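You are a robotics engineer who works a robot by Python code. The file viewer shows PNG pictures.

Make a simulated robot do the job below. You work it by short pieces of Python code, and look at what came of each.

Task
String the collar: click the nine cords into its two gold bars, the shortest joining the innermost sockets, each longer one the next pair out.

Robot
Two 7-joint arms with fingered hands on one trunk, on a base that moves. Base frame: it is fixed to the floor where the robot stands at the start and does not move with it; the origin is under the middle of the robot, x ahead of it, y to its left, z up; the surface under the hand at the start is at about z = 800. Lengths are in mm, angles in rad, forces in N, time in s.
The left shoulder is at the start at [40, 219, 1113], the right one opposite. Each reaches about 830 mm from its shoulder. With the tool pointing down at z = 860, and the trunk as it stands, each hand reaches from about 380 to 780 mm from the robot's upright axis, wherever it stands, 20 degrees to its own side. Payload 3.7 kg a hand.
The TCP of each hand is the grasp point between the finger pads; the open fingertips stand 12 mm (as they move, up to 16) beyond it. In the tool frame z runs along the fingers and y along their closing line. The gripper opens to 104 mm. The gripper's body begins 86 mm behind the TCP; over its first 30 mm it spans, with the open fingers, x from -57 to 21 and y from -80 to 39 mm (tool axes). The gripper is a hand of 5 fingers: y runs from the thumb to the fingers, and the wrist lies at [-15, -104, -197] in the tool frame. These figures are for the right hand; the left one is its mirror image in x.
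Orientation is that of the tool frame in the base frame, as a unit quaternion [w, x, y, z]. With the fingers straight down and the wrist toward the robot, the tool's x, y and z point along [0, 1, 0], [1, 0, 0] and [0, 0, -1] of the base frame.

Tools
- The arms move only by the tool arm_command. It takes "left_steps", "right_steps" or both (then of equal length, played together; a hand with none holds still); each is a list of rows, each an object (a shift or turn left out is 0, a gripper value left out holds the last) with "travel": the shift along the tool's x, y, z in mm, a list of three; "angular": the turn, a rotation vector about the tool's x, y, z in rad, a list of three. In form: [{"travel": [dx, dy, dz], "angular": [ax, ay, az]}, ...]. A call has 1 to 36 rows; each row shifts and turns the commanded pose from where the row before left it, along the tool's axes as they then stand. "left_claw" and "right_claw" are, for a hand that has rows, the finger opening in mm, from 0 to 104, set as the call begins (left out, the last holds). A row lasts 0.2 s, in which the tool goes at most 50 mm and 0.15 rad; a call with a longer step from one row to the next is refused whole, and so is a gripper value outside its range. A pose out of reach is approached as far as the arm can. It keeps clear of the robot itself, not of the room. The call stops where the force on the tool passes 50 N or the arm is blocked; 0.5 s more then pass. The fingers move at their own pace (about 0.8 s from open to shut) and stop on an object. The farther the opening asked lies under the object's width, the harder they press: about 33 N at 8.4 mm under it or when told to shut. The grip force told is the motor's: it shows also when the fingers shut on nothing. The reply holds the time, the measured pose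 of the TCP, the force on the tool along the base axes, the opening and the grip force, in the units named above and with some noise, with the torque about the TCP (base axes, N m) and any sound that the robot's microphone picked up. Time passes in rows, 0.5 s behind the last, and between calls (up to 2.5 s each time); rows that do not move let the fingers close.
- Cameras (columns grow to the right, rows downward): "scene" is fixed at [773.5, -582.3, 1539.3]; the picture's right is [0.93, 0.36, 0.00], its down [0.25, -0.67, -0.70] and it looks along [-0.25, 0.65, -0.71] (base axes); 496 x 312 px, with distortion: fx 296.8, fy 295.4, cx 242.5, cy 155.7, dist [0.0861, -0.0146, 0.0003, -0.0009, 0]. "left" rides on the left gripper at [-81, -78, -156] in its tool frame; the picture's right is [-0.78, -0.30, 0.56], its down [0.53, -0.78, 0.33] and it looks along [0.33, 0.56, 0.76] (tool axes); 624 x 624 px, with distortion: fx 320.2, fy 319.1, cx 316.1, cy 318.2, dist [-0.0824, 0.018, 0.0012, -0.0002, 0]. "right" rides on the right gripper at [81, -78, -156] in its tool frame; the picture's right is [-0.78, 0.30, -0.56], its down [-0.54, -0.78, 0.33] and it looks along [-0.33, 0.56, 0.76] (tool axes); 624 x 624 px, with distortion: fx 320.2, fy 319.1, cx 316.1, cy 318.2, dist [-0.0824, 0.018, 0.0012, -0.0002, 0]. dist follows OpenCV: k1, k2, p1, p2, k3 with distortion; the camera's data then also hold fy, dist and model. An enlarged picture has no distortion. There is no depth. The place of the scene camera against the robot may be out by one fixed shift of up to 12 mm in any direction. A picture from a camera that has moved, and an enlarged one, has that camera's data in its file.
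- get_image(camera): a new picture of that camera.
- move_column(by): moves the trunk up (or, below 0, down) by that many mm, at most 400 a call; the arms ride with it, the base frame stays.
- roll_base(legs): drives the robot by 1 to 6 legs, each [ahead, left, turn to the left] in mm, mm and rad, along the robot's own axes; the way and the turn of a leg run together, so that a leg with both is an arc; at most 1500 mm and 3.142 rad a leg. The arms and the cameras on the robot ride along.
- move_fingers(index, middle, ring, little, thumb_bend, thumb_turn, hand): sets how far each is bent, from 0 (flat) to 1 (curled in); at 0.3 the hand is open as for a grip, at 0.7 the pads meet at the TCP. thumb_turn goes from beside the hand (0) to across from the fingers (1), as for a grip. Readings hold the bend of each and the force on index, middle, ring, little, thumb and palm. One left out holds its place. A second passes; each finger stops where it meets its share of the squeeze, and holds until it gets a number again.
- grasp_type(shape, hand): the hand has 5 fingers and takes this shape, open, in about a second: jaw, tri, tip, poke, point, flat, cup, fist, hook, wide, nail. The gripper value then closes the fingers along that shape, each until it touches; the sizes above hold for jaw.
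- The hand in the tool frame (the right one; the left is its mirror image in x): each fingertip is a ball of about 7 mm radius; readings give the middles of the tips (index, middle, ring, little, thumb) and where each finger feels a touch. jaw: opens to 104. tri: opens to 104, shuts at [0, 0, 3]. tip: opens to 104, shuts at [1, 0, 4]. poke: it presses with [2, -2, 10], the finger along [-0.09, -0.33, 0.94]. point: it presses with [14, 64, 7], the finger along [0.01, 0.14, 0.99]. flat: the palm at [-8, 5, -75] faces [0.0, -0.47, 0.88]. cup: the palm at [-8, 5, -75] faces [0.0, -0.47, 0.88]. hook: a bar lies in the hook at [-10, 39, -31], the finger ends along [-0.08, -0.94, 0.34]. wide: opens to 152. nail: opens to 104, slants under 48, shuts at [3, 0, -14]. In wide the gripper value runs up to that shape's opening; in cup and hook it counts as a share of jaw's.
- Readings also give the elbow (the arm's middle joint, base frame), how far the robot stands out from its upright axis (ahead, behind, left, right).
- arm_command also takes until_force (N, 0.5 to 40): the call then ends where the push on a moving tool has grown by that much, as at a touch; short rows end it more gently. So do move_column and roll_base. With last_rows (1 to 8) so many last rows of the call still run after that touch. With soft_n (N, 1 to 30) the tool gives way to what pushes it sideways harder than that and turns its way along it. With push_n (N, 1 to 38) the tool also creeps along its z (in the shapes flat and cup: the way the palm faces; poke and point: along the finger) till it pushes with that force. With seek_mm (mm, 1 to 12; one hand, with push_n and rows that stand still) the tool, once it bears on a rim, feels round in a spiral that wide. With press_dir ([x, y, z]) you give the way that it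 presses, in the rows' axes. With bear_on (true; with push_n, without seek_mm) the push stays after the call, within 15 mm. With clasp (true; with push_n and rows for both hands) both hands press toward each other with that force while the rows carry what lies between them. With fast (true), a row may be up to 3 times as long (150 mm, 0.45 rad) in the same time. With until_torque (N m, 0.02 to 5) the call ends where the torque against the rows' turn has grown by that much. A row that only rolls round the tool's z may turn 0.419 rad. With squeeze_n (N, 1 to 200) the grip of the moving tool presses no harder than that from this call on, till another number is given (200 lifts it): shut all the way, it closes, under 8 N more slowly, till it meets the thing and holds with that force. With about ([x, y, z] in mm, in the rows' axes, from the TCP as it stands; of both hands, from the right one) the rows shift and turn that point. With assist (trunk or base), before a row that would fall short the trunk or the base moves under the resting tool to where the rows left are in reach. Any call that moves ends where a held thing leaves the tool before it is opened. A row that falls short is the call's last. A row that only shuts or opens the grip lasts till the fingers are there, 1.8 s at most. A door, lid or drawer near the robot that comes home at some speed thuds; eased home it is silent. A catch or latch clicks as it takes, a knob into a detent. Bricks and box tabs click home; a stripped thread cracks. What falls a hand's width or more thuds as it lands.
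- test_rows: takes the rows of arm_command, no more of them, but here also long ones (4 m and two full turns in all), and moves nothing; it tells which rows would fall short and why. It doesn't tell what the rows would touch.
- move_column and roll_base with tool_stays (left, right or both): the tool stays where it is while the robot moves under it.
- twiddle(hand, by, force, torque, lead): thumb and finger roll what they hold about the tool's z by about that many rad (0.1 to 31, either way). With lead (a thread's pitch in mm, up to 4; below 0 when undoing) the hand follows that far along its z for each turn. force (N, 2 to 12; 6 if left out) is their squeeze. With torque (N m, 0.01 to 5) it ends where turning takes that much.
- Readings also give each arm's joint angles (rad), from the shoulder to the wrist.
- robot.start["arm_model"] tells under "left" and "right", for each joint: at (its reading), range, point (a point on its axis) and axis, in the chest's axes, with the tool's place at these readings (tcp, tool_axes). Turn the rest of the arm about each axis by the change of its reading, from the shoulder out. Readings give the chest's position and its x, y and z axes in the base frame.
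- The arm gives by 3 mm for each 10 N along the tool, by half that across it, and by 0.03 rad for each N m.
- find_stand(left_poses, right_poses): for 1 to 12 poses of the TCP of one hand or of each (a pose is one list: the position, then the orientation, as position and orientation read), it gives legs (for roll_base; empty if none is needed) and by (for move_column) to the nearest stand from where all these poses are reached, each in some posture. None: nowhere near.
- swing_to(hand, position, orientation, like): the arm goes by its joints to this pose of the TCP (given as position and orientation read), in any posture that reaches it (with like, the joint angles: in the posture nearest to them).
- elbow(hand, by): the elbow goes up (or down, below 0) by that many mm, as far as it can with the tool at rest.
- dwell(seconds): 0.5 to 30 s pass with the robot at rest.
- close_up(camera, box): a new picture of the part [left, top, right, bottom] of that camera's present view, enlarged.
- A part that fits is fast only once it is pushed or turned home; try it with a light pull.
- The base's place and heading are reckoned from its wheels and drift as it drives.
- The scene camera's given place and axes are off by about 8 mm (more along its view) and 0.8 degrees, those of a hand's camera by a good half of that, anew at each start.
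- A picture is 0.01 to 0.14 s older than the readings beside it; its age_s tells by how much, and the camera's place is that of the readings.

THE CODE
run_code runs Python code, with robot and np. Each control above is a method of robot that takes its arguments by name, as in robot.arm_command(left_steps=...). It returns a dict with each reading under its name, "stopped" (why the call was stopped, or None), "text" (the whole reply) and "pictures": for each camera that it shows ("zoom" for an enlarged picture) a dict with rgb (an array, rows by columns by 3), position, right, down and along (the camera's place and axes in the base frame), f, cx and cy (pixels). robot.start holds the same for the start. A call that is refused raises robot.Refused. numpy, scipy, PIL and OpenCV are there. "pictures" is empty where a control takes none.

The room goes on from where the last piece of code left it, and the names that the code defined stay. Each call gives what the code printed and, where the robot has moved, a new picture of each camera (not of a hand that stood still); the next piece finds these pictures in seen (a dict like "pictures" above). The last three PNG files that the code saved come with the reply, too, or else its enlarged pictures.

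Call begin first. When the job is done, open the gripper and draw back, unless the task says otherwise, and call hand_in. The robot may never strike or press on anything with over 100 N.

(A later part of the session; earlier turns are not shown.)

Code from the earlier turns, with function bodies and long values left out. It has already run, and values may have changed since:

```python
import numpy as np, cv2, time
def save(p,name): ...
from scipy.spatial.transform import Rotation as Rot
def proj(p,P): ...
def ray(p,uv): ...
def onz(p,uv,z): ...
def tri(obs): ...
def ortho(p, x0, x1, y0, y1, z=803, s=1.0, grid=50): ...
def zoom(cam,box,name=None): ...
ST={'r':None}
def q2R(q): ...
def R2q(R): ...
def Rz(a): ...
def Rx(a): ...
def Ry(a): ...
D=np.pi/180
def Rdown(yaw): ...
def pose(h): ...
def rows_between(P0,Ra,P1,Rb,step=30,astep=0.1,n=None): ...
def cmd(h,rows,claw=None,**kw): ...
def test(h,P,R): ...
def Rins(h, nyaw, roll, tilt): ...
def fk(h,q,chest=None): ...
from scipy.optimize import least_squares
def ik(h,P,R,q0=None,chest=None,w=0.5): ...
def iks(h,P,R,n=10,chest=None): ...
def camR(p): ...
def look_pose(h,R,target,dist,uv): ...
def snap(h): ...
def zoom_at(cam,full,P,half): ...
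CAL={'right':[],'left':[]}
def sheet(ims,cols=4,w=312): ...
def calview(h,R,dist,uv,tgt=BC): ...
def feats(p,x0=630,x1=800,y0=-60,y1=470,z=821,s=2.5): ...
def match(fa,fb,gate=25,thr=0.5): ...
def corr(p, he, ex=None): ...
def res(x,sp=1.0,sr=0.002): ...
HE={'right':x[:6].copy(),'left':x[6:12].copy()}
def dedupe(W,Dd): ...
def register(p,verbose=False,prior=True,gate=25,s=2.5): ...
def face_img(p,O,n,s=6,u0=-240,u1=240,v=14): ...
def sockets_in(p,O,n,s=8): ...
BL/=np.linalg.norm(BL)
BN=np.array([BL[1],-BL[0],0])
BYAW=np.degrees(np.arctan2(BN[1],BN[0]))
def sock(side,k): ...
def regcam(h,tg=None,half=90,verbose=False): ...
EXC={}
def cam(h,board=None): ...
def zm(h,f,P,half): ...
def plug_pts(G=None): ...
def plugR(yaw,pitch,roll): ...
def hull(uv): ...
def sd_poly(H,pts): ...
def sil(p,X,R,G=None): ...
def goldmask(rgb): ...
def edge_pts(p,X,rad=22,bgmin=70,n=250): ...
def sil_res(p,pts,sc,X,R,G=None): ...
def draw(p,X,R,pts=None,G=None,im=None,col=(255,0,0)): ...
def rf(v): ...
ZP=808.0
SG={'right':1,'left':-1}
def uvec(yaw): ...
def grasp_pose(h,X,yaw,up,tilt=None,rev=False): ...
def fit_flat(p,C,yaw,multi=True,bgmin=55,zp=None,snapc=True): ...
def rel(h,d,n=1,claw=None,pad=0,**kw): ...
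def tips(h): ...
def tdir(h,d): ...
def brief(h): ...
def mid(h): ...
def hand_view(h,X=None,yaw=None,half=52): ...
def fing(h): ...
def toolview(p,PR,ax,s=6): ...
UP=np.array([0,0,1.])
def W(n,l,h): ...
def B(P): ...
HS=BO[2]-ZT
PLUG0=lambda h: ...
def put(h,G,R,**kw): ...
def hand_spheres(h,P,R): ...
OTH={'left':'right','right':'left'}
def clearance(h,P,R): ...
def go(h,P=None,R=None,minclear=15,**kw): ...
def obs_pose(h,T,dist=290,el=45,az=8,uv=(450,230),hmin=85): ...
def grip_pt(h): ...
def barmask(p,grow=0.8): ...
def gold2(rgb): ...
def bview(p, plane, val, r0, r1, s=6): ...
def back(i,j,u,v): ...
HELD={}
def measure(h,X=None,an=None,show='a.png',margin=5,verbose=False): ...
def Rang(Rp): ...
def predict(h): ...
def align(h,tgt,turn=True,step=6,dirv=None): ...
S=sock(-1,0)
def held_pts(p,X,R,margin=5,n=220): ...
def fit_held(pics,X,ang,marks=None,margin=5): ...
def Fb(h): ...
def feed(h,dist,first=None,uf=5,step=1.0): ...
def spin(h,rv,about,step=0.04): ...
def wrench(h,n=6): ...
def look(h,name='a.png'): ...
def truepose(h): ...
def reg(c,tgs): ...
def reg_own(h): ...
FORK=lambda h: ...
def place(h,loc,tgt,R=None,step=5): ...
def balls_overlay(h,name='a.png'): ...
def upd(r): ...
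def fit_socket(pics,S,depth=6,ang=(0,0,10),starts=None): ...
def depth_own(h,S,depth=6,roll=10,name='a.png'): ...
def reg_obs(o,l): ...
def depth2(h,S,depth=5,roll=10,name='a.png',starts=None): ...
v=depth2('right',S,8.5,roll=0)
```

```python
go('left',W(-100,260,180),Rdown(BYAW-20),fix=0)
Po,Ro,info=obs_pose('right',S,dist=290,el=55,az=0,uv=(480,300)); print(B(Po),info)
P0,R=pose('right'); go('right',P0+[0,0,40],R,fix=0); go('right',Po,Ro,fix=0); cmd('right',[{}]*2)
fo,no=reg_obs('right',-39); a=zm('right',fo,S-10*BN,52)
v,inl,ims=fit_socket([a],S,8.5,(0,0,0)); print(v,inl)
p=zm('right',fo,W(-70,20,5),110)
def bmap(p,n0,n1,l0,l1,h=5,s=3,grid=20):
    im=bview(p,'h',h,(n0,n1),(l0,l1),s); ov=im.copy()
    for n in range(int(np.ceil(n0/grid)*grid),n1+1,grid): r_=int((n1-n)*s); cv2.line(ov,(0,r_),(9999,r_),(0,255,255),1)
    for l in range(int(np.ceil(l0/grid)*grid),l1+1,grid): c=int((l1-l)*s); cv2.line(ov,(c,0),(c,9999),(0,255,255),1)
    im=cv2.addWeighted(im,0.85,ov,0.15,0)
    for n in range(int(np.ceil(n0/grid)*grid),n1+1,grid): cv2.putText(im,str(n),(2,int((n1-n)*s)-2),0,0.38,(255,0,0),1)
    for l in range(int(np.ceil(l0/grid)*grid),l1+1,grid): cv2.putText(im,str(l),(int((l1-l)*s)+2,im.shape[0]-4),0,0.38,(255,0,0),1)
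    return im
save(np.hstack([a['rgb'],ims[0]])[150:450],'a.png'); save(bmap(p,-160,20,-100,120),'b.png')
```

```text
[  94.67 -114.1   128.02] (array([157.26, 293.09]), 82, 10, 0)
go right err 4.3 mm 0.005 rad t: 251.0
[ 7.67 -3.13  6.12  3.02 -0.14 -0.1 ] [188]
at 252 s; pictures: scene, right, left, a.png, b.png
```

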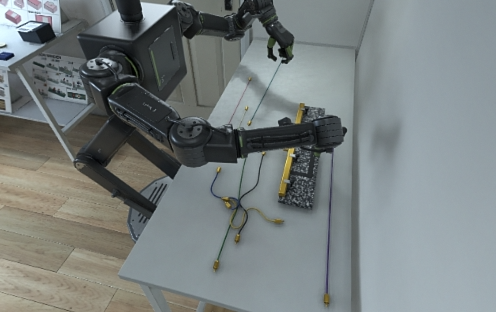

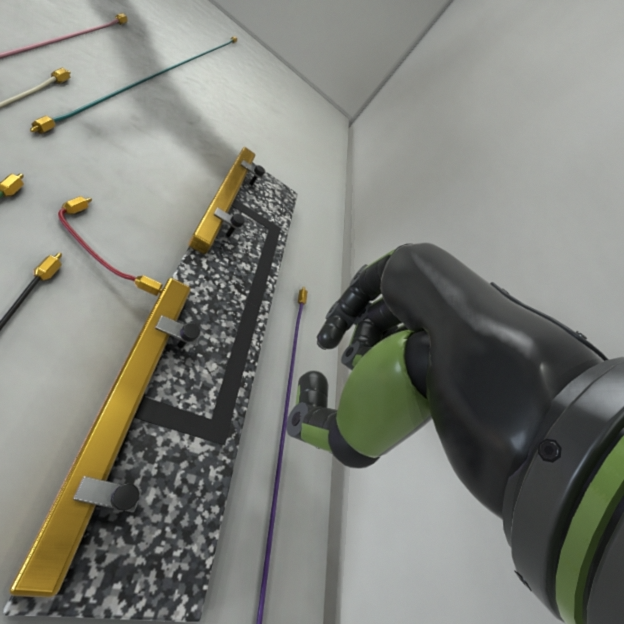

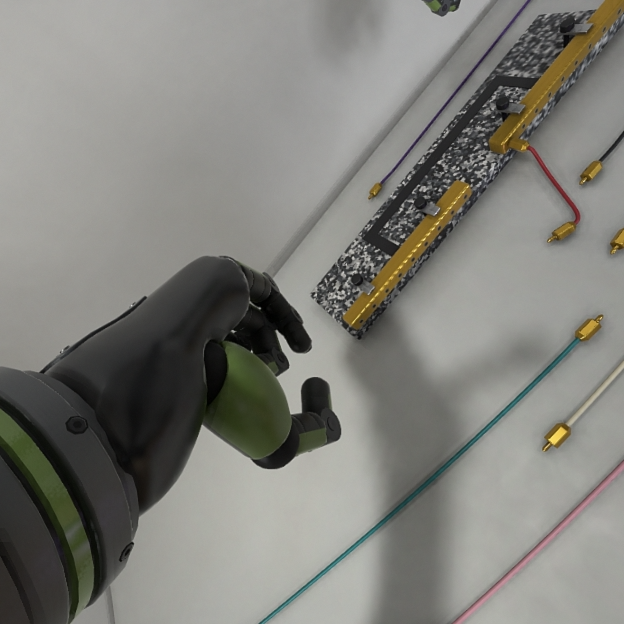

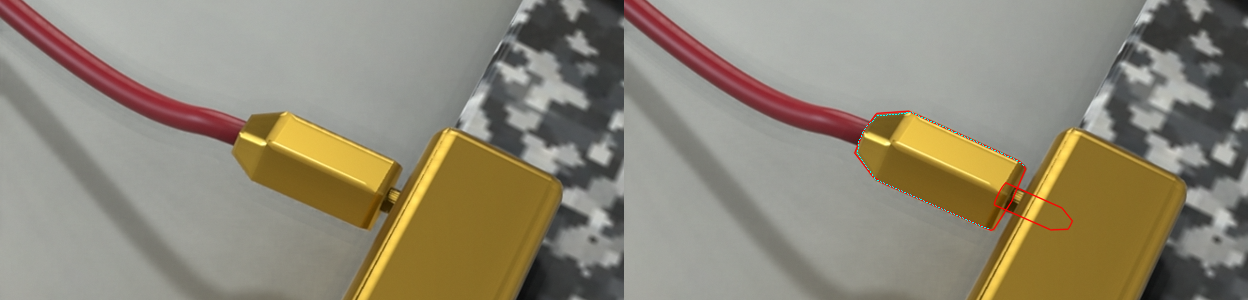

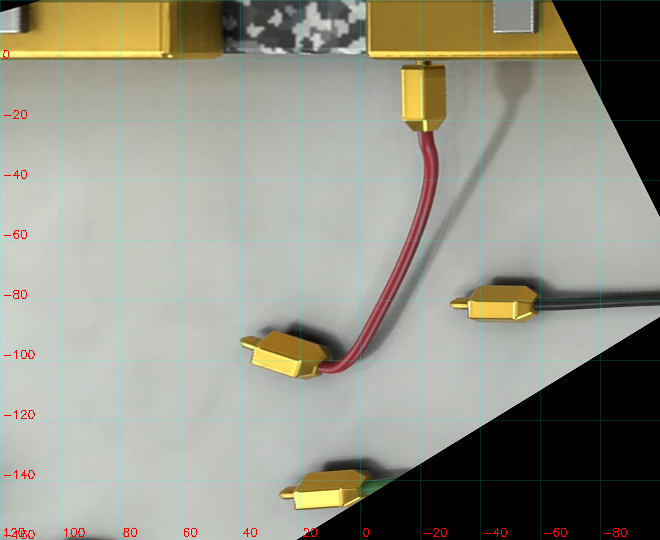

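```python
Po,Ro,info=obs_pose('right',W(-100,20,5),dist=330,el=48,az=-5,uv=(480,280)); print(B(Po),info)
go('right',Po,Ro,fix=0)
r=upd(robot.grasp_type(shape='poke',hand='left')); print(r['left_fingertips'])
def tip_go(h,G,R,**kw):
    t=np.array(ST['r'][h+'_fingertips'][0]); return go(h,np.asarray(G)-R@t,R,**kw)
Rp_=Rdown(BYAW-45)
print(test('left',W(-127,8,12),Rp_)['text'][:300])
tip_go('left',W(-127,8,60),Rp_,fix=0); tip_go('left',W(-127,8,22),Rp_,step=12); brief('left'); print(ST['r']['left_elbow'],ST['r']['left_joint angles'])
fo,no=reg_obs('right',-39); p=zm('right',fo,W(-125,10,10),90); save(p,'a.png')
```

```text
[  7.96 -92.48 117.74] (array([159.64, 272.95]), 86, 14, 0)
[[-1.7, 7.0, 4.4], [9.1, -2.7, -43.5], [24.9, -8.0, -50.2], [39.9, -9.1, -56.4], [-9.8, 0.2, -38.8]]
every row is in reach
left fingertips at the last pose, as now bent (base frame): [[529.0, 188.0, 810.0], [529.0, 202.0, 858.0], [535.0, 217.0, 865.0], [543.0, 229.0, 871.0], [519.0, 185.0, 854.0]]
left P [526.3, 193.1, 827.5] F [-0.8, 0.7, 0.1] w 0.0 grip 0.1 ff [0.0, 0.0, 0.0] tips [[-2.2, 0.5, 2.9], [-6.2, -2.7, -41.3]] touch None stop None
[334.9, 507.1, 895.0] [0.7, 0.44, -0.935, 2.14, 0.649, -1.478, 0.428]
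at 259 s; pictures: scene, right, left, a.png
```

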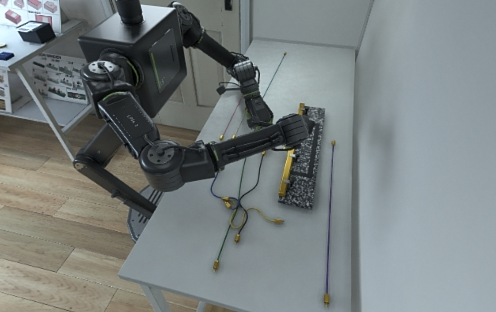

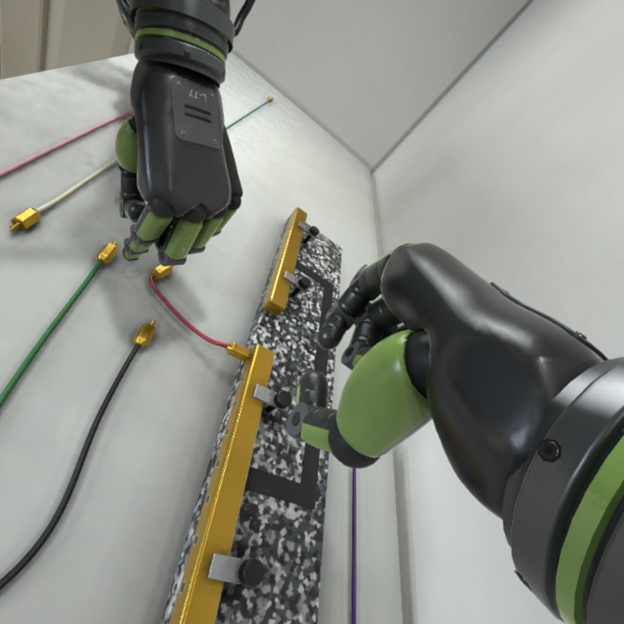

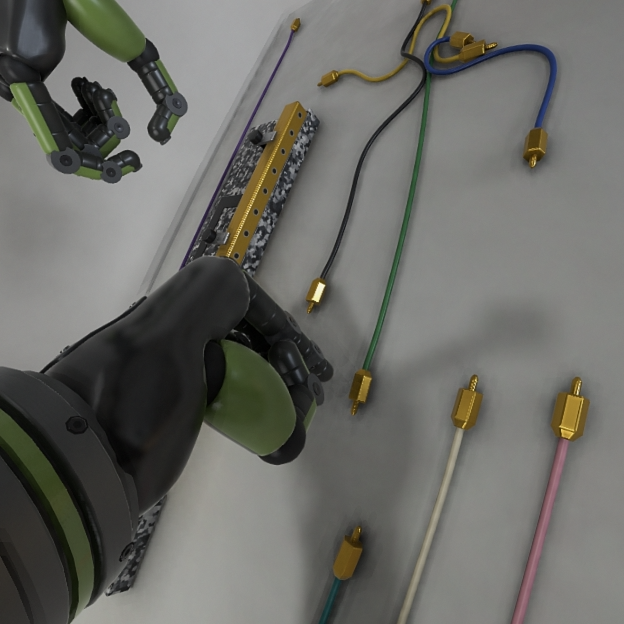

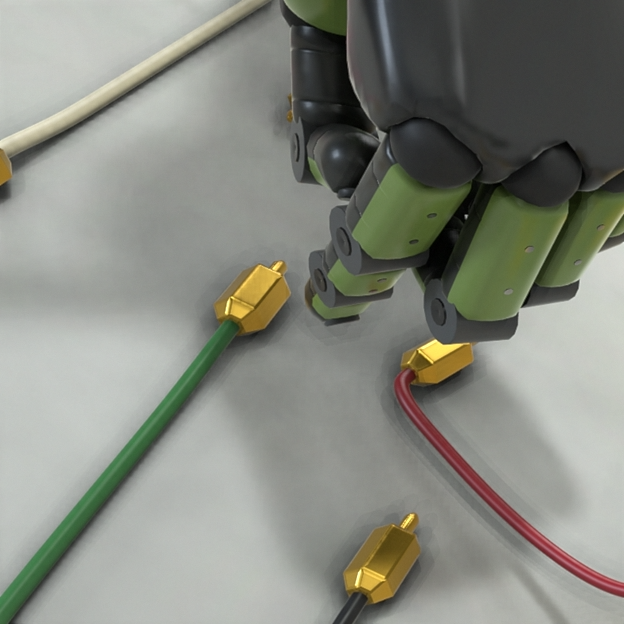

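```python
def elbow_up(h,zmin=980,to=1060):
    z=ST['r'][h+'_elbow'][2]
    if z<zmin:
        r=upd(robot.elbow(hand=h,by=float(to-z))); print('elbow',h,z,'->',r[h+'_elbow'],r[h+'_joint angles'])
elbow_up('left')
rel('left',-3*BN*0+[0,0,-20],n=14,until_force=2); brief('left')
rel('left',[0,0,0.8]); rel('left',-34*BN-14*BL,n=8,pad=1,until_force=6); brief('left')
rel('left',4*BN+[0,0,60],n=3,pad=1)
fo,no=reg_obs('right',-39); p=zm('right',fo,W(-125,10,10),120); save(bmap(p,-270,20,-120,160,s=2.5),'a.png')
```

```text
elbow left 895.0 -> [397.9, 560.1, 1054.8] [1.375, 0.604, -1.682, 2.142, 0.801, -1.038, 0.937]
left P [526.1, 194.2, 810.9] F [-0.4, 0.0, -0.1] w 0.0 grip 0.1 ff [0.6, 0.0, 0.0] tips [[-2.2, 0.5, 2.9], [-6.2, -2.7, -41.3]] touch [[-5.1, 3.0, 11.4], None, None, None, None] stop stopped in row 14 (left hand): the force on the tool changed by as much as was asked; the commanded pose now lies on the row's line, as far along as the tool got
left P [493.9, 177.7, 812.3] F [0.6, -0.7, 0.3] w 0.0 grip 0.0 ff [0.1, 0.1, 0.0] tips [[-2.2, 0.5, 2.9], [-6.2, -2.7, -41.3]] touch None stop None
at 267 s; pictures: scene, left, a.png
```

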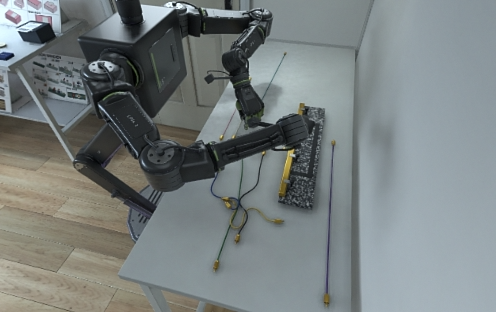

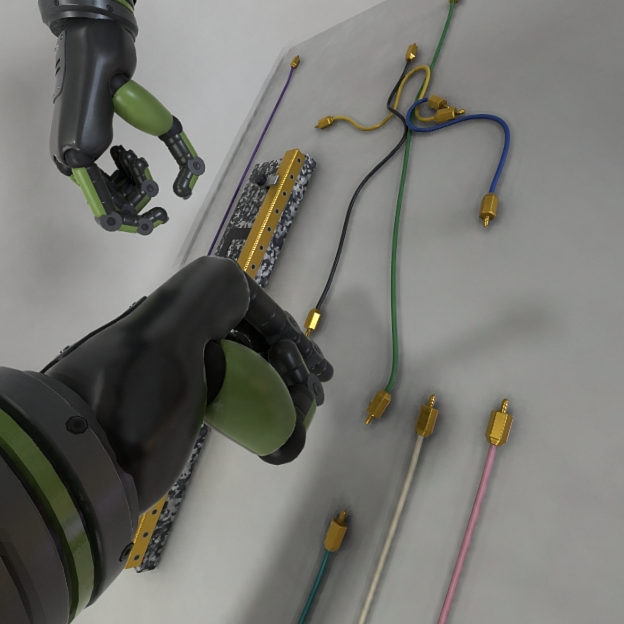

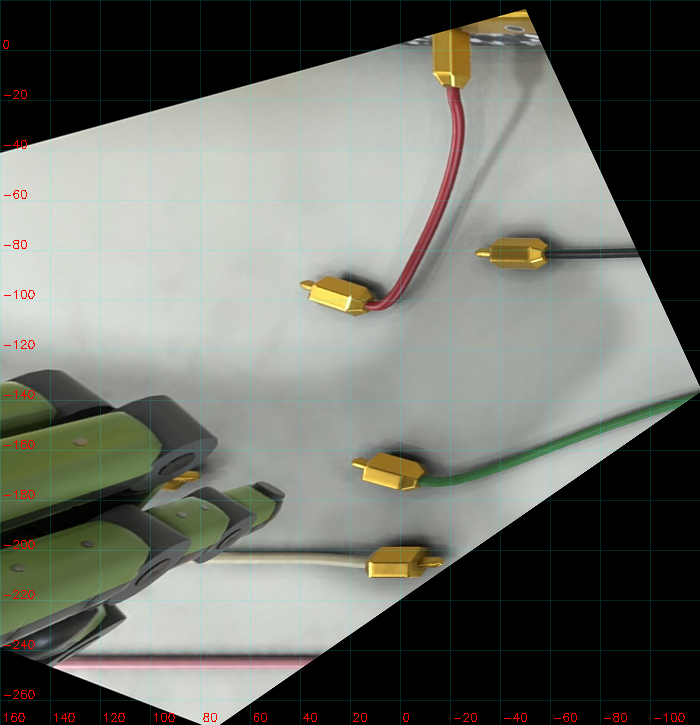

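```python
def fit_flat2(p,C,yaw,zp=None,snapc=True,starts=(0,25,-25),sz=0.7):
    zp=ZP if zp is None else zp; C=np.array([C[0],C[1],zp])
    sc=p['f']/((C-p['position'])@p['along'])
    if snapc:
        mo=cv2.morphologyEx(gold2(p['rgb'])*(1-barmask(p)),cv2.MORPH_OPEN,cv2.getStructuringElement(cv2.MORPH_ELLIPSE,(int(6*sc)|1,)*2))
        n,lab,st,cen=cv2.connectedComponentsWithStats(mo)
        if n>1:
            Wp=onz(p,cen[1:],zp); dd=np.linalg.norm(Wp-C,axis=1); C=Wp[np.argmin(dd)]
    best=None
    for dy in starts:
        v=np.r_[C+9*uvec(yaw+dy),yaw+dy]
        for fs,mg in [(1.5,7),(0.6,3),(0.25,1.2),(0.15,0.8)]:
            pts,sc=held_pts(p,v[:3],plugR(v[3]*D,0,0),mg)
            if len(pts)<10: break
            def f(v):
                d=sil_res(p,pts,sc,v[:3],plugR(v[3]*D,0,0))
                return np.r_[np.where(d>0,1.5*fs*np.sqrt(np.log1p((d/(1.5*fs))**2)),-1.0*fs*np.sqrt(1-np.exp(-(d/(1.0*fs))**2))),(v[2]-zp)/sz*fs*4]
            v=least_squares(f,v,x_scale=[1,1,1,3],max_nfev=30).x
        pts,sc=held_pts(p,v[:3],plugR(v[3]*D,0,0),3)
        sco=float((np.abs(sil_res(p,pts,sc,v[:3],plugR(v[3]*D,0,0)))<0.3).mean()) if len(pts) else 0
        if best is None or sco>best[2]: best=(v[:3].copy(),v[3],sco,draw(p,v[:3],plugR(v[3]*D,0,0),pts))
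    return best
def reg_any(h):
    f=corr(snap(h),HE[h]); c=[]
    for l in np.arange(-210,211,35):
        tg=W(50,l,21)
        if (tg-f['position'])@f['along']<30: continue
        u,v=proj(f,tg); uu=u if h=='right' else 632-u
        if not(15<u<609 and 15<v<609): continue
        if uu>300 and v>235+max(0,uu-430)*0.6 and (v<470 or uu>430): continue
        c.append((np.linalg.norm(tg-f['position'])+max(0,90-min(u,v,624-u,624-v))*2,l))
    if not c: EXC[h]=np.zeros(6); return f,0
    c.sort(); return reg(h,[(W(50,l,21),100) for _,l in c[:2]])
GRIP=lambda h: np.array([3.2*SG[h],-2.0,-11.0])
PK={}
def pick_look(h,C,yaw,tilt=15,gd=12.5,rev=False,dyaw=0,claw=24):
    """C: rough plug centre (world), yaw: rough pin direction (world deg)"""
    def Rg(y): return Rins(h,y+(180 if rev else 0)+dyaw,0,tilt)
    G=np.array([C[0],C[1],ZP+70])
    elbow_up(h)
    go(h,G-Rg(yaw)@GRIP(h),Rg(yaw),claw=claw,fix=0); cmd(h,[{}]*2); elbow_up(h)
    f,n=reg_any(h); p=zm(h,f,np.array([C[0],C[1],ZP]),52)
    X,yaw,sc,im=fit_flat2(p,C,yaw); print('plug',B(X),'yaw',round(yaw-BYAW,1),'score %.2f'%sc,'reg',n,EXC[h][3:])
    PK[h]=dict(X=X,yaw=yaw,R=Rg(yaw),gd=gd,im=im,Rg=Rg,claw=claw,score=sc); return im
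def pick_down(h):
    K=PK[h]; G=K['X']-K['gd']*uvec(K['yaw']); G[2]=ZP
    place(h,GRIP(h),G+[0,0,22],K['R'],step=14); 
    f,n=reg_any(h); place(h,GRIP(h),G+[0,0,5],K['R'],step=8)
    for i in range(2):
        f,n=reg_any(h); p=zm(h,f,K['X']-6*uvec(K['yaw']),52)
        X,yaw,sc,im=fit_flat2(p,K['X']-9*uvec(K['yaw']),K['yaw'],snapc=False,starts=(0,),sz=0.3)
        Pt,Rt=truepose(h); G=X-K['gd']*uvec(yaw); e=G-(Pt+Rt@GRIP(h))
        print('low: plug',B(X),round(yaw-BYAW,1),'score %.2f'%sc,'reg',n,'err along %.1f across %.1f z %.1f'%(e@uvec(yaw),e@uvec(yaw+90),e[2]))
        K['im2']=im
        if np.hypot(e[0],e[1])<0.8 or np.hypot(e[0],e[1])>6: break
        rel(h,[e[0],e[1],0],pad=2)
    return im
def pick_close(h,sq=5,lift=16):
    rel(h,[0,0,-12],n=12,until_force=2)
    pd=tdir(h,[0,0,-1]); cmd(h,[{}]*3,push_n=3,press_dir=pd)
    cmd(h,[{}]*8,claw=0,squeeze_n=sq,push_n=3,press_dir=pd); brief(h); a=hand_view(h)
    rel(h,[0,0,lift],n=max(2,int(lift/6)),pad=2); brief(h)
    return a,hand_view(h)
upd(robot.grasp_type(shape='nail',hand='left'))
im=pick_look('left',W(-98,24,5),BYAW+76)
im2=pick_down('left'); save(np.hstack([im,im2])[100:520],'a.png')
```

```text
plug [-95.86  30.88   5.11] yaw 71.4 score 0.68 reg 1066 [0.17 1.75 1.86]
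low: plug [-95.66  30.85   5.23] 71.6 score 0.61 reg 479 err along -0.8 across 0.1 z -5.4
at 273 s; pictures: scene, left, a.png
```

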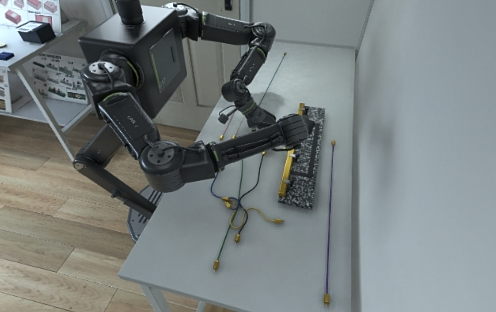

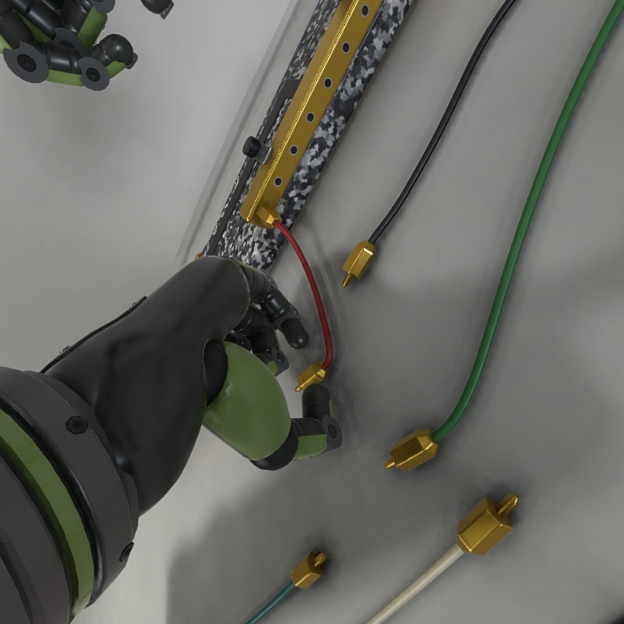

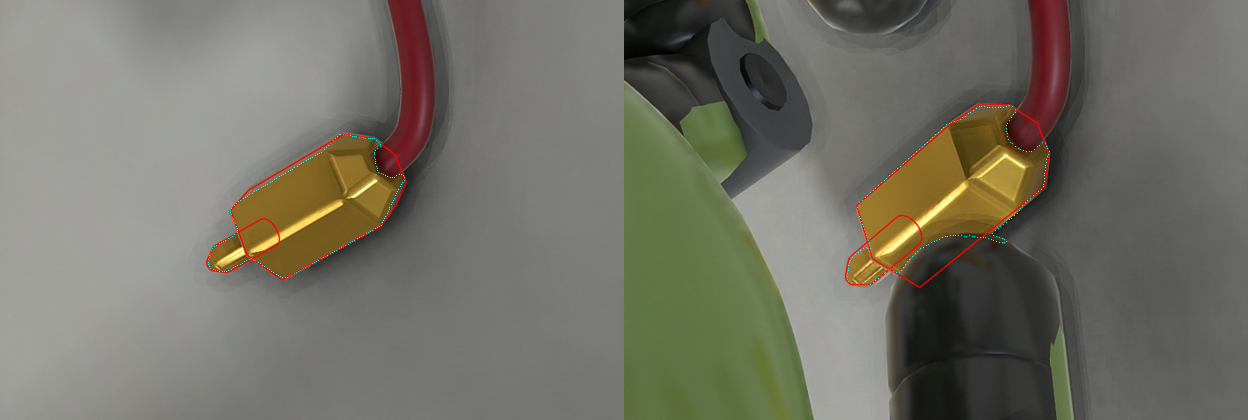

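```python
a,b=pick_close('left'); save(np.hstack([a,b])[100:520],'a.png')
```

```text
left P [553.6, 208.1, 794.5] F [0.45, 0.4, 3.28] w 7.1 grip 5.0 ff [5.6, 0.0, 5.3] tips [[-4.2, 8.3, -14.6], [-3.2, -13.3, -14.7]] touch [[-3.8, 5.0, -11.2], None, None, None, [-2.9, -7.8, -11.5]] stop None
left P [554.1, 207.9, 809.7] F [-0.5, -0.48, 0.13] w 6.4 grip 3.0 ff [1.9, 0.1, 1.9] tips [[-3.9, 7.8, -14.0], [-3.2, -13.3, -14.7]] touch [[-0.7, 2.5, -9.7], None, None, None, [-2.1, -7.0, -10.7]] stop None
at 280 s; pictures: scene, left, a.png
```

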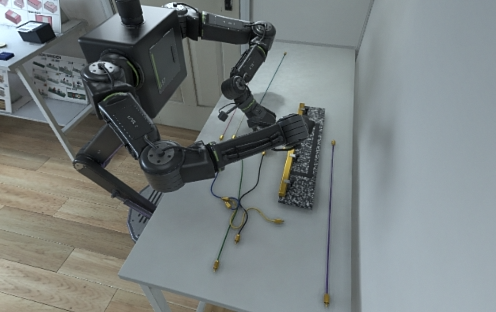

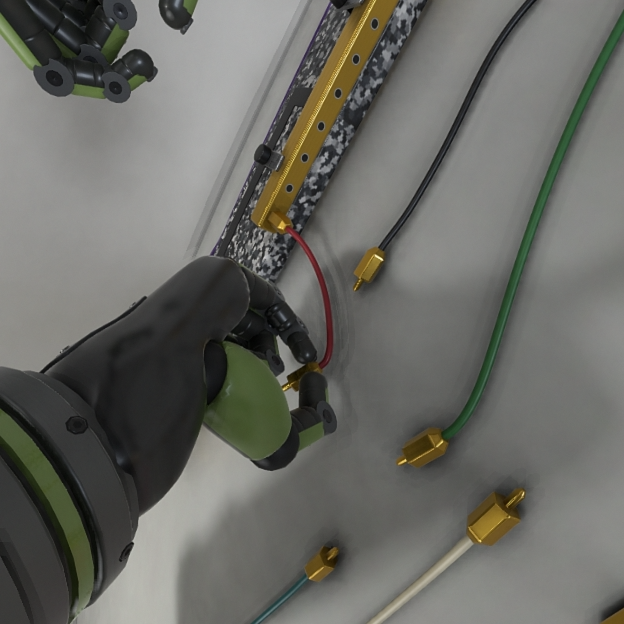

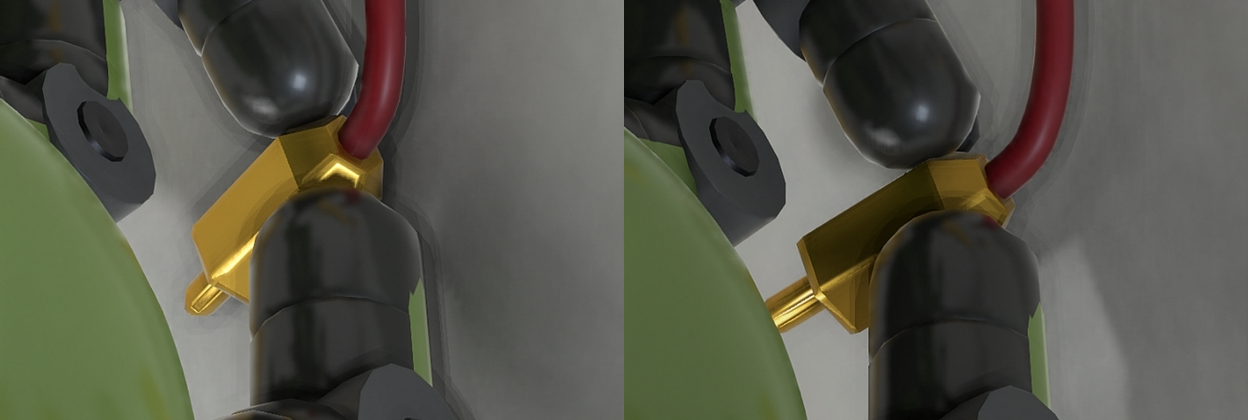

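```python
cmd('left',[{}]*6,claw=0,squeeze_n=12); brief('left'); a=hand_view('left')
S=sock(1,0)
Po,Ro,info=obs_pose('right',S-22*BN,dist=300,el=28,az=8,uv=(470,260),hmin=80); print(B(Po),info)
go('right',pose('right')[0]-40*BL,None,fix=0); go('right',Po,Ro,fix=0); elbow_up('right')
put('left',W(-75,35,32),Rins('left',BYAW+35,10,5),step=10,astep=0.07,fix=0)
put('left',W(-46,39.4,HS),Rins('left',BYAW,22,-5),step=10,astep=0.07,fix=0); brief('left'); elbow_up('left'); cmd('left',[{}]*2)
def measure(h,X=None,an=None,show='a.png',margin=5):
    o=OTH[h]
    if X is None: X,an=predict(h)
    fo,no=reg_obs(o,B(X)[1]); fh,nh=reg_own(h)
    a=zm(o,fo,X,52); b=zm(h,fh,X-5*BN,52)
    X,an,inl,ims=fit_held([a,b],X,an,margin=margin); Rp=plugR(*an*D); tip=X+9*Rp[:,0]
    P0,R=pose(h); Pt,Rt=truepose(h)
    HELD[h]=dict(X=R.T@(X-P0),R=R.T@Rp,Xt=Rt.T@(X-Pt),Rt=Rt.T@Rp,tip=tip,d=Rp[:,0],an=an,Xw=X,pics=(a,b),inl=inl)
    print('tip',B(tip),'ypr',an-[BYAW,0,0],'inl',inl,'reg',no,nh,'in tool',HELD[h]['Xt'],HELD[h]['Rt'][:,0])
    if show:
        for im,p in zip(ims,(a,b)):
            for side in (1,-1):
                for k in range(9):
                    c=sock(side,k)
                    if np.linalg.norm(c-tip)<60:
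                        th=np.linspace(0,6.3,24); uv=proj(p,c+2.3*(np.outer(np.cos(th),BL)+np.outer(np.sin(th),UP)))
                        cv2.polylines(im,[np.round(uv*16).astype(np.int32)],True,(0,255,0),1,cv2.LINE_AA,4)
        save(np.hstack(ims)[120:500],show)
    return tip,Rp[:,0]
def nominal(h,gd=12.5):
    reg_own(h); Pt,Rt=truepose(h); s=SG[h]
    d=Rt@np.array([-0.987*s,-0.06,-0.14]); X=Pt+Rt@np.array([3.6*s,-3.5,-9.8])+gd*d
    y=Rt[:,1]-d*(d@Rt[:,1]); y/=np.linalg.norm(y); y*=s
    return X,Rang(np.stack([d,y,np.cross(d,y)],1))
measure('left',*nominal('left',14))
```

```text
left P [554.0, 207.8, 809.5] F [-0.1, 0.4, -0.32] w 4.2 grip 5.4 ff [4.5, 0.0, 4.8] tips [[-4.3, 6.6, -12.8], [-3.2, -13.3, -14.7]] touch [[-1.8, 2.8, -8.7], None, None, None, [-2.1, -8.2, -8.4]] stop None
[ 60.87 -99.23  85.68] (array([153.82, 268.43]), 74, 34, 0)
go right err 3.2 mm 0.008 rad t: 283.9
left P [605.5, 224.0, 824.5] F [-0.1, -0.1, -0.7] w 4.4 grip 5.2 ff [5.1, 0.0, 5.2] tips [[-4.1, 7.2, -13.9], [-2.7, -13.5, -14.1]] touch [[-2.3, 2.6, -8.4], None, None, None, [-2.3, -8.2, -9.4]] stop None
tip [-21.06  39.59  33.04] ypr [  5.24   4.19 -24.15] inl [143, 115] reg 1315 204 in tool [ 11.64  -1.59 -11.75] [ 0.98 -0.06 -0.19]
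at 289 s; pictures: scene, right, left, a.png
```

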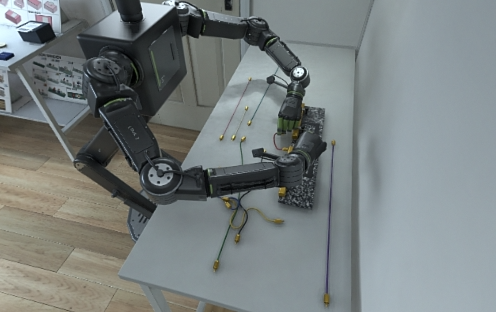

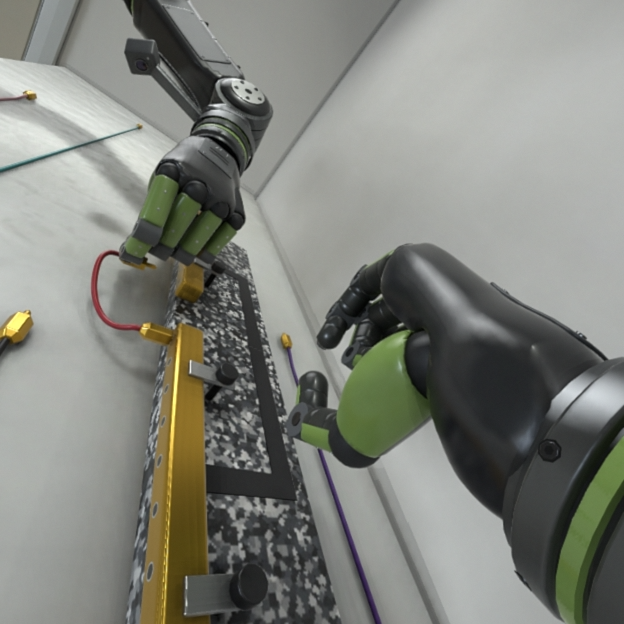

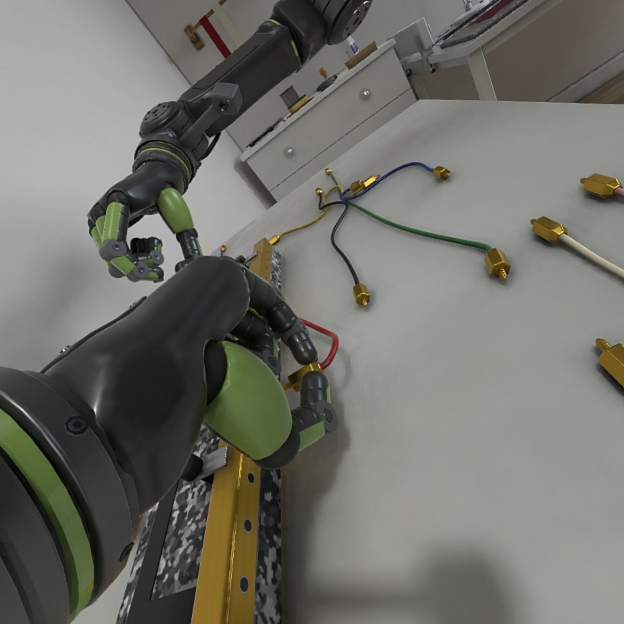

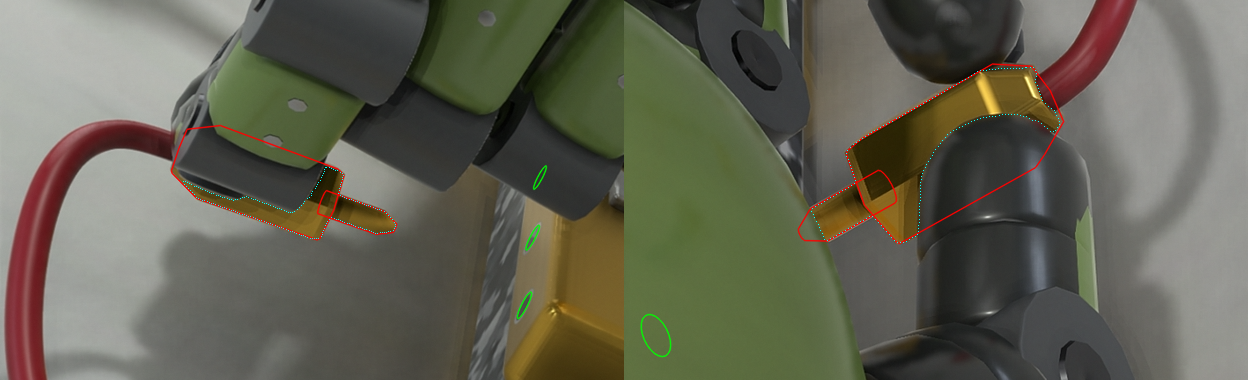

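```python
cmd('left',[{}]*6,claw=0,squeeze_n=12); brief('left')
def aim(h,py=1.0,pp=1.5): return plugR((BYAW-SG[h]*py)*D,pp*D,0)[:,0]
measure('left',margin=3,show=None)
align('left',S-11*BN,dirv=aim('left')); measure('left',margin=3,show=None)
align('left',S-5*BN,dirv=aim('left')); measure('left',margin=3); brief('left')
```

```text
left P [605.5, 224.0, 824.6] F [0.07, -0.27, -0.04] w 4.4 grip 4.9 ff [5.1, 0.0, 5.2] tips [[-4.1, 7.2, -13.9], [-2.7, -13.5, -14.1]] touch [[-2.7, 3.4, -8.6], None, None, None, [-2.1, -7.5, -10.7]] stop None
tip [-21.06  39.62  33.09] ypr [  5.21   4.17 -24.18] inl [144, 116] reg 1263 185 in tool [ 11.67  -1.67 -11.59] [ 0.98 -0.06 -0.19]
tip [-11.17  38.45  32.18] ypr [  1.54   1.95 -23.24] inl [144, 121] reg 1096 192 in tool [10.78 -0.66 -9.13] [ 0.98 -0.06 -0.19]
tip [-5.26 39.94 29.61] ypr [  1.02   1.31 -23.3 ] inl [146, 119] reg 1048 199 in tool [  9.33   0.11 -10.25] [ 0.98 -0.06 -0.19]
left P [621.4, 227.5, 822.3] F [0.15, 0.25, -0.67] w 4.4 grip 5.7 ff [5.0, 0.0, 5.3] tips [[-4.1, 7.2, -13.9], [-2.7, -13.5, -14.1]] touch [[-2.5, 3.3, -9.3], None, None, None, [-1.8, -8.2, -9.6]] stop None
at 293 s; pictures: scene, left, a.png
```

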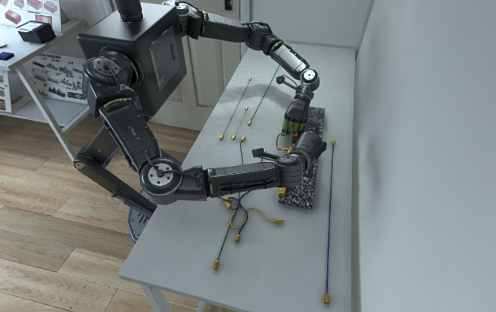

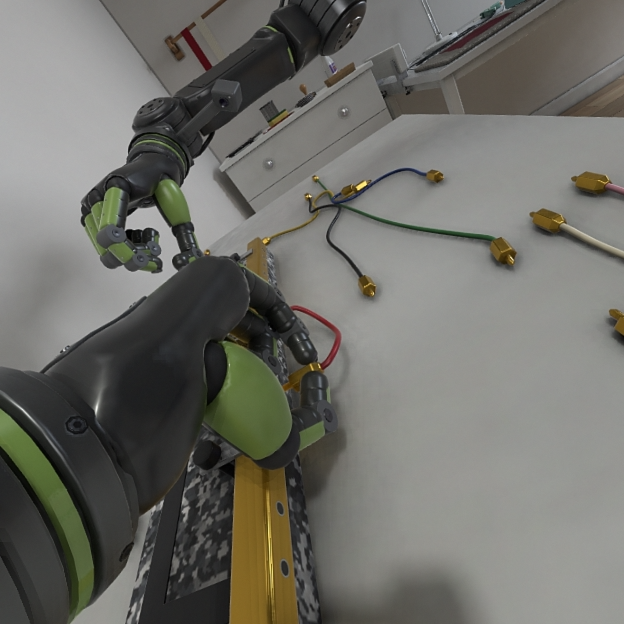

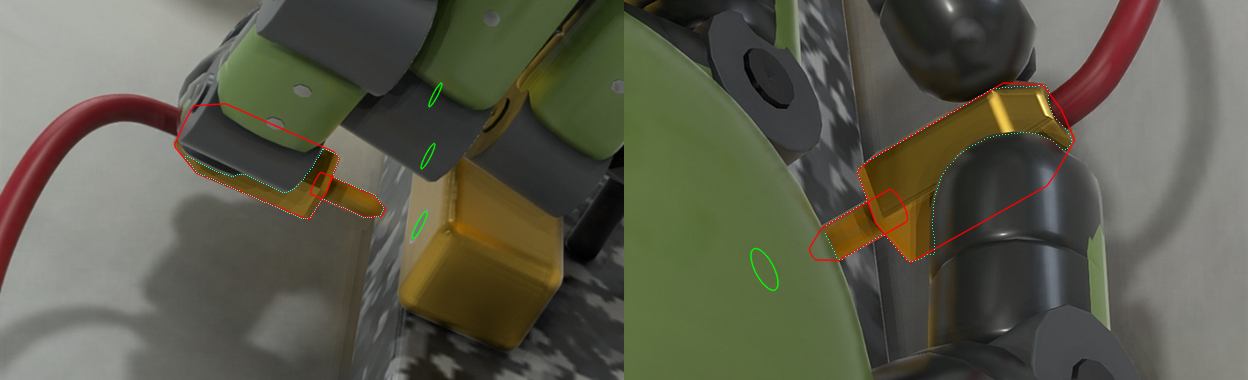

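```python
MT={}
for h in ('right','left'):
    ts=np.array([c['R'].T@(c['full']['position']-c['P']) for c in CAL[h]]); Ms=Rot.from_matrix([c['R'].T@camR(c['full']) for c in CAL[h]])
    print(h,ts.mean(0),ts.std(0),(Ms*Ms.mean().inv()).magnitude()*1000)
    MT[h]=(ts.mean(0),Ms.mean().as_matrix())
RAW={}
def snap(h):
    p=robot.get_image(camera=h)['pictures'][h]; RAW[h]=p; return p
def truepose(h):
    p=RAW[h]; ex=EXC[h]; t,M=MT[h]; C=camR(p); u,_,vt=np.linalg.svd(C); R=Rot.from_rotvec(ex[:3]).as_matrix()@(u@vt)@M.T
    return p['position']+ex[3:]-R@t,R
tip,d=measure('left',margin=3,show=None)
e=S-tip; e-=BN*(e@BN); print(e)
st,ex=feed('left',9,first=e,uf=3,step=0.7)
def state(h,S,name='a.png'):
    fh,nh=reg_own(h); Pt,Rt=truepose(h); H=HELD[h]; X=Pt+Rt@H['Xt']; Rp=Rt@H['Rt']; tip=X+9*Rp[:,0]
    b=zm(h,fh,X-5*BN,52); o=OTH[h]; fo,no=reg_obs(o,B(S)[1]); a=zm(o,fo,X,52)
    print('if no slip: tip',B(tip)-B(S),'ypr',Rang(Rp)-[BYAW,0,0],nh)
    if name: save(np.hstack([draw(p,X,Rp) for p in (a,b)])[120:500],name)
    return B(tip)-B(S)
state('left',S)
```

```text
right [  81.36  -77.34 -155.36] [0.75 0.92 0.59] [3.09 1.68 3.34 1.62 3.46 2.85]
left [ -81.26  -76.84 -156.41] [0.95 1.3  0.42] [2.23 2.23 1.57 3.6  0.74 1.3  1.45]
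tip [-5.25 39.97 29.63] ypr [  1.09   1.28 -22.96] inl [146, 122] reg 1052 180 in tool [ 10.53  -1.61 -11.38] [ 0.98 -0.06 -0.19]
[ 0.06 -0.58  0.92]
feed 9 TCP [-20.27  32.68  20.8 ] F [-2.48  1.24 -0.09] tips [[-4.1, 7.2, -13.9], [-2.6, -13.3, -14.0]] ff [11.2, 0.0, 0.1, 11.9] None []
if no slip: tip [ 3.56 -1.1  -0.56] ypr [  1.14   1.29 -22.96] 194
at 297 s; pictures: scene, left, a.png
```

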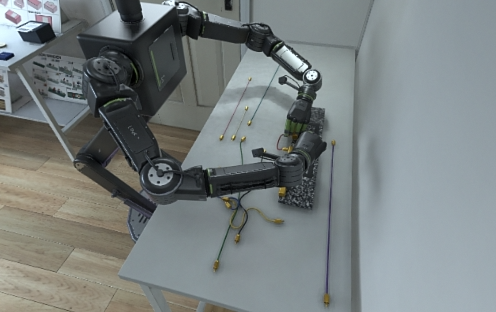

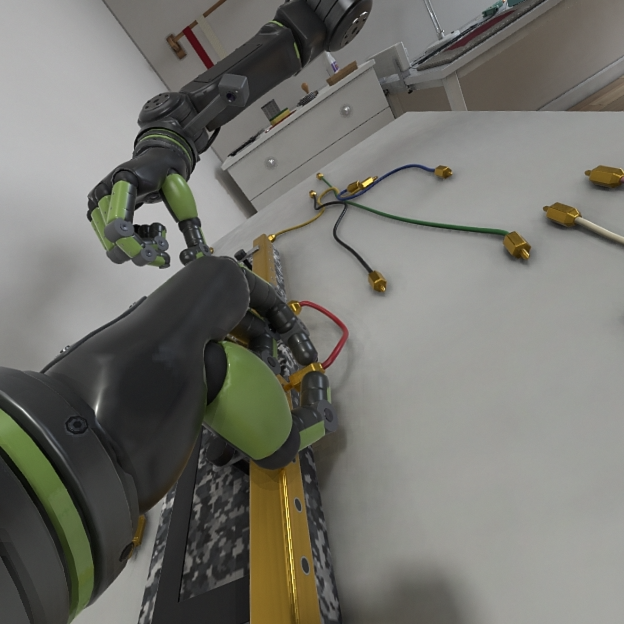

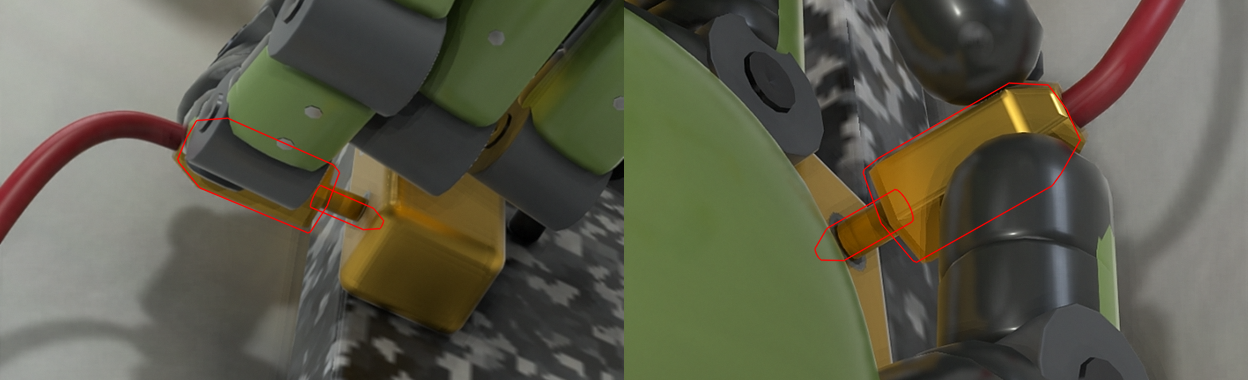

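```python
st,ex=feed('left',8,first=0.8*BL+0.5*UP,uf=9,step=0.5); wrench('left',2); state('left',S)
```

```text
feed 8 TCP [-15.05  33.56  20.9 ] F [-9.05  0.63  0.07] tips [[-4.1, 7.2, -13.9], [-5.0, -13.0, -14.1]] ff [11.8, 0.0, 0.0, 14.1] None []
F [-9.42  0.98 -0.12] T [ 0.02 -0.11  0.16] lever [ 1.6  16.77 11.07]
if no slip: tip [ 7.71 -0.66  0.18] ypr [  1.16   1.26 -22.94] 193
at 302 s; pictures: scene, left, a.png
```

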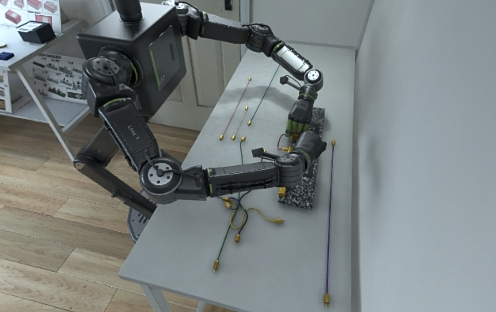

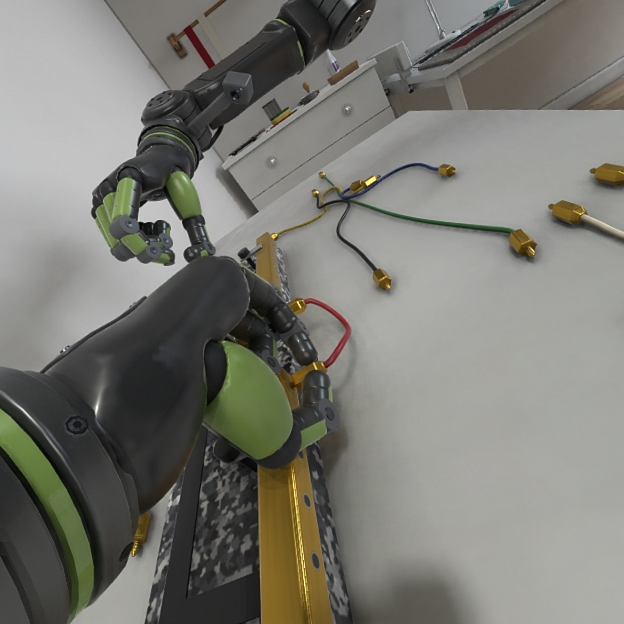

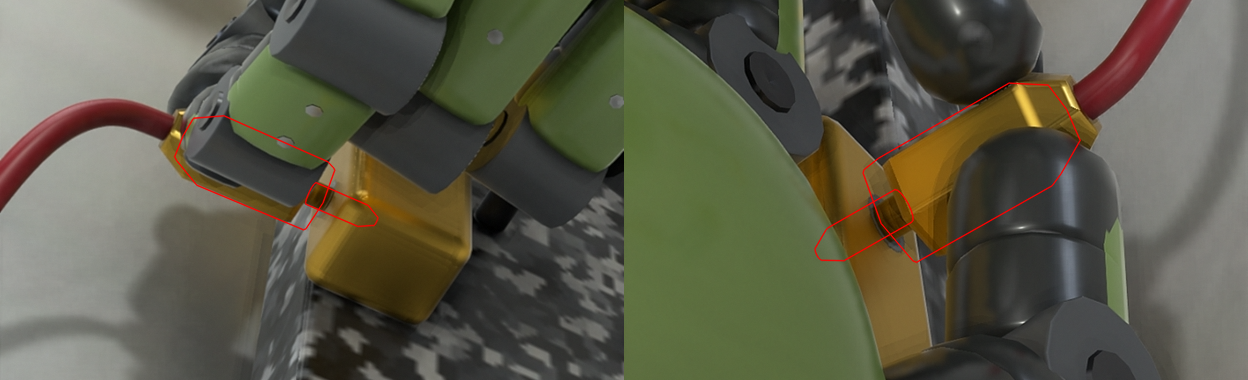

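```python
cmd('left',[{}]*5,claw=0,squeeze_n=20); brief('left')
for i in range(4):
    st,ex=feed('left',1.5,uf=6,step=0.5)
    if ex: break
wrench('left',2); state('left',S)
```

```text
left P [634.3, 228.7, 823.6] F [-9.38, 0.19, -0.3] w 3.5 grip 19.7 ff [17.7, 0.1, 21.8] tips [[-4.1, 7.2, -13.9], [-3.0, -13.2, -14.2]] touch [[-3.4, 1.7, -8.6], None, None, None, [-2.7, -8.2, -7.7]] stop None
feed 1.5 TCP [-14.27  32.38  21.4 ] F [-12.97   2.09   0.48] tips [[-4.1, 7.2, -13.9], [-4.8, -13.6, -13.7]] ff [17.9, 0.1, 0.1, 26.3] None []
feed 1.5 TCP [-13.94  32.64  21.5 ] F [-15.8    0.76   0.74] tips [[-4.1, 7.2, -13.9], [-4.2, -12.9, -14.0]] ff [18.6, 0.0, 0.0, 29.0] None []
feed 1.5 TCP [-10.94  33.44  22.2 ] F [-14.51   1.17   1.12] tips [[-4.1, 7.2, -13.9], [-6.3, -12.8, -13.4]] ff [19.5, 0.0, 0.1, 28.8] None []
feed 1.5 TCP [-10.56  33.3   22.2 ] F [-16.23   0.86   1.94] tips [[-4.1, 7.2, -13.9], [-7.9, -12.5, -13.7]] ff [20.0, 0.1, 0.0, 30.8] None []
F [-16.54   1.09   1.85] T [ 0.04 -0.25  0.62] lever [ 4.11 37.16 14.74]
if no slip: tip [11.15 -1.14  0.81] ypr [  1.8    1.31 -22.98] 174
at 311 s; pictures: scene, left, a.png
```

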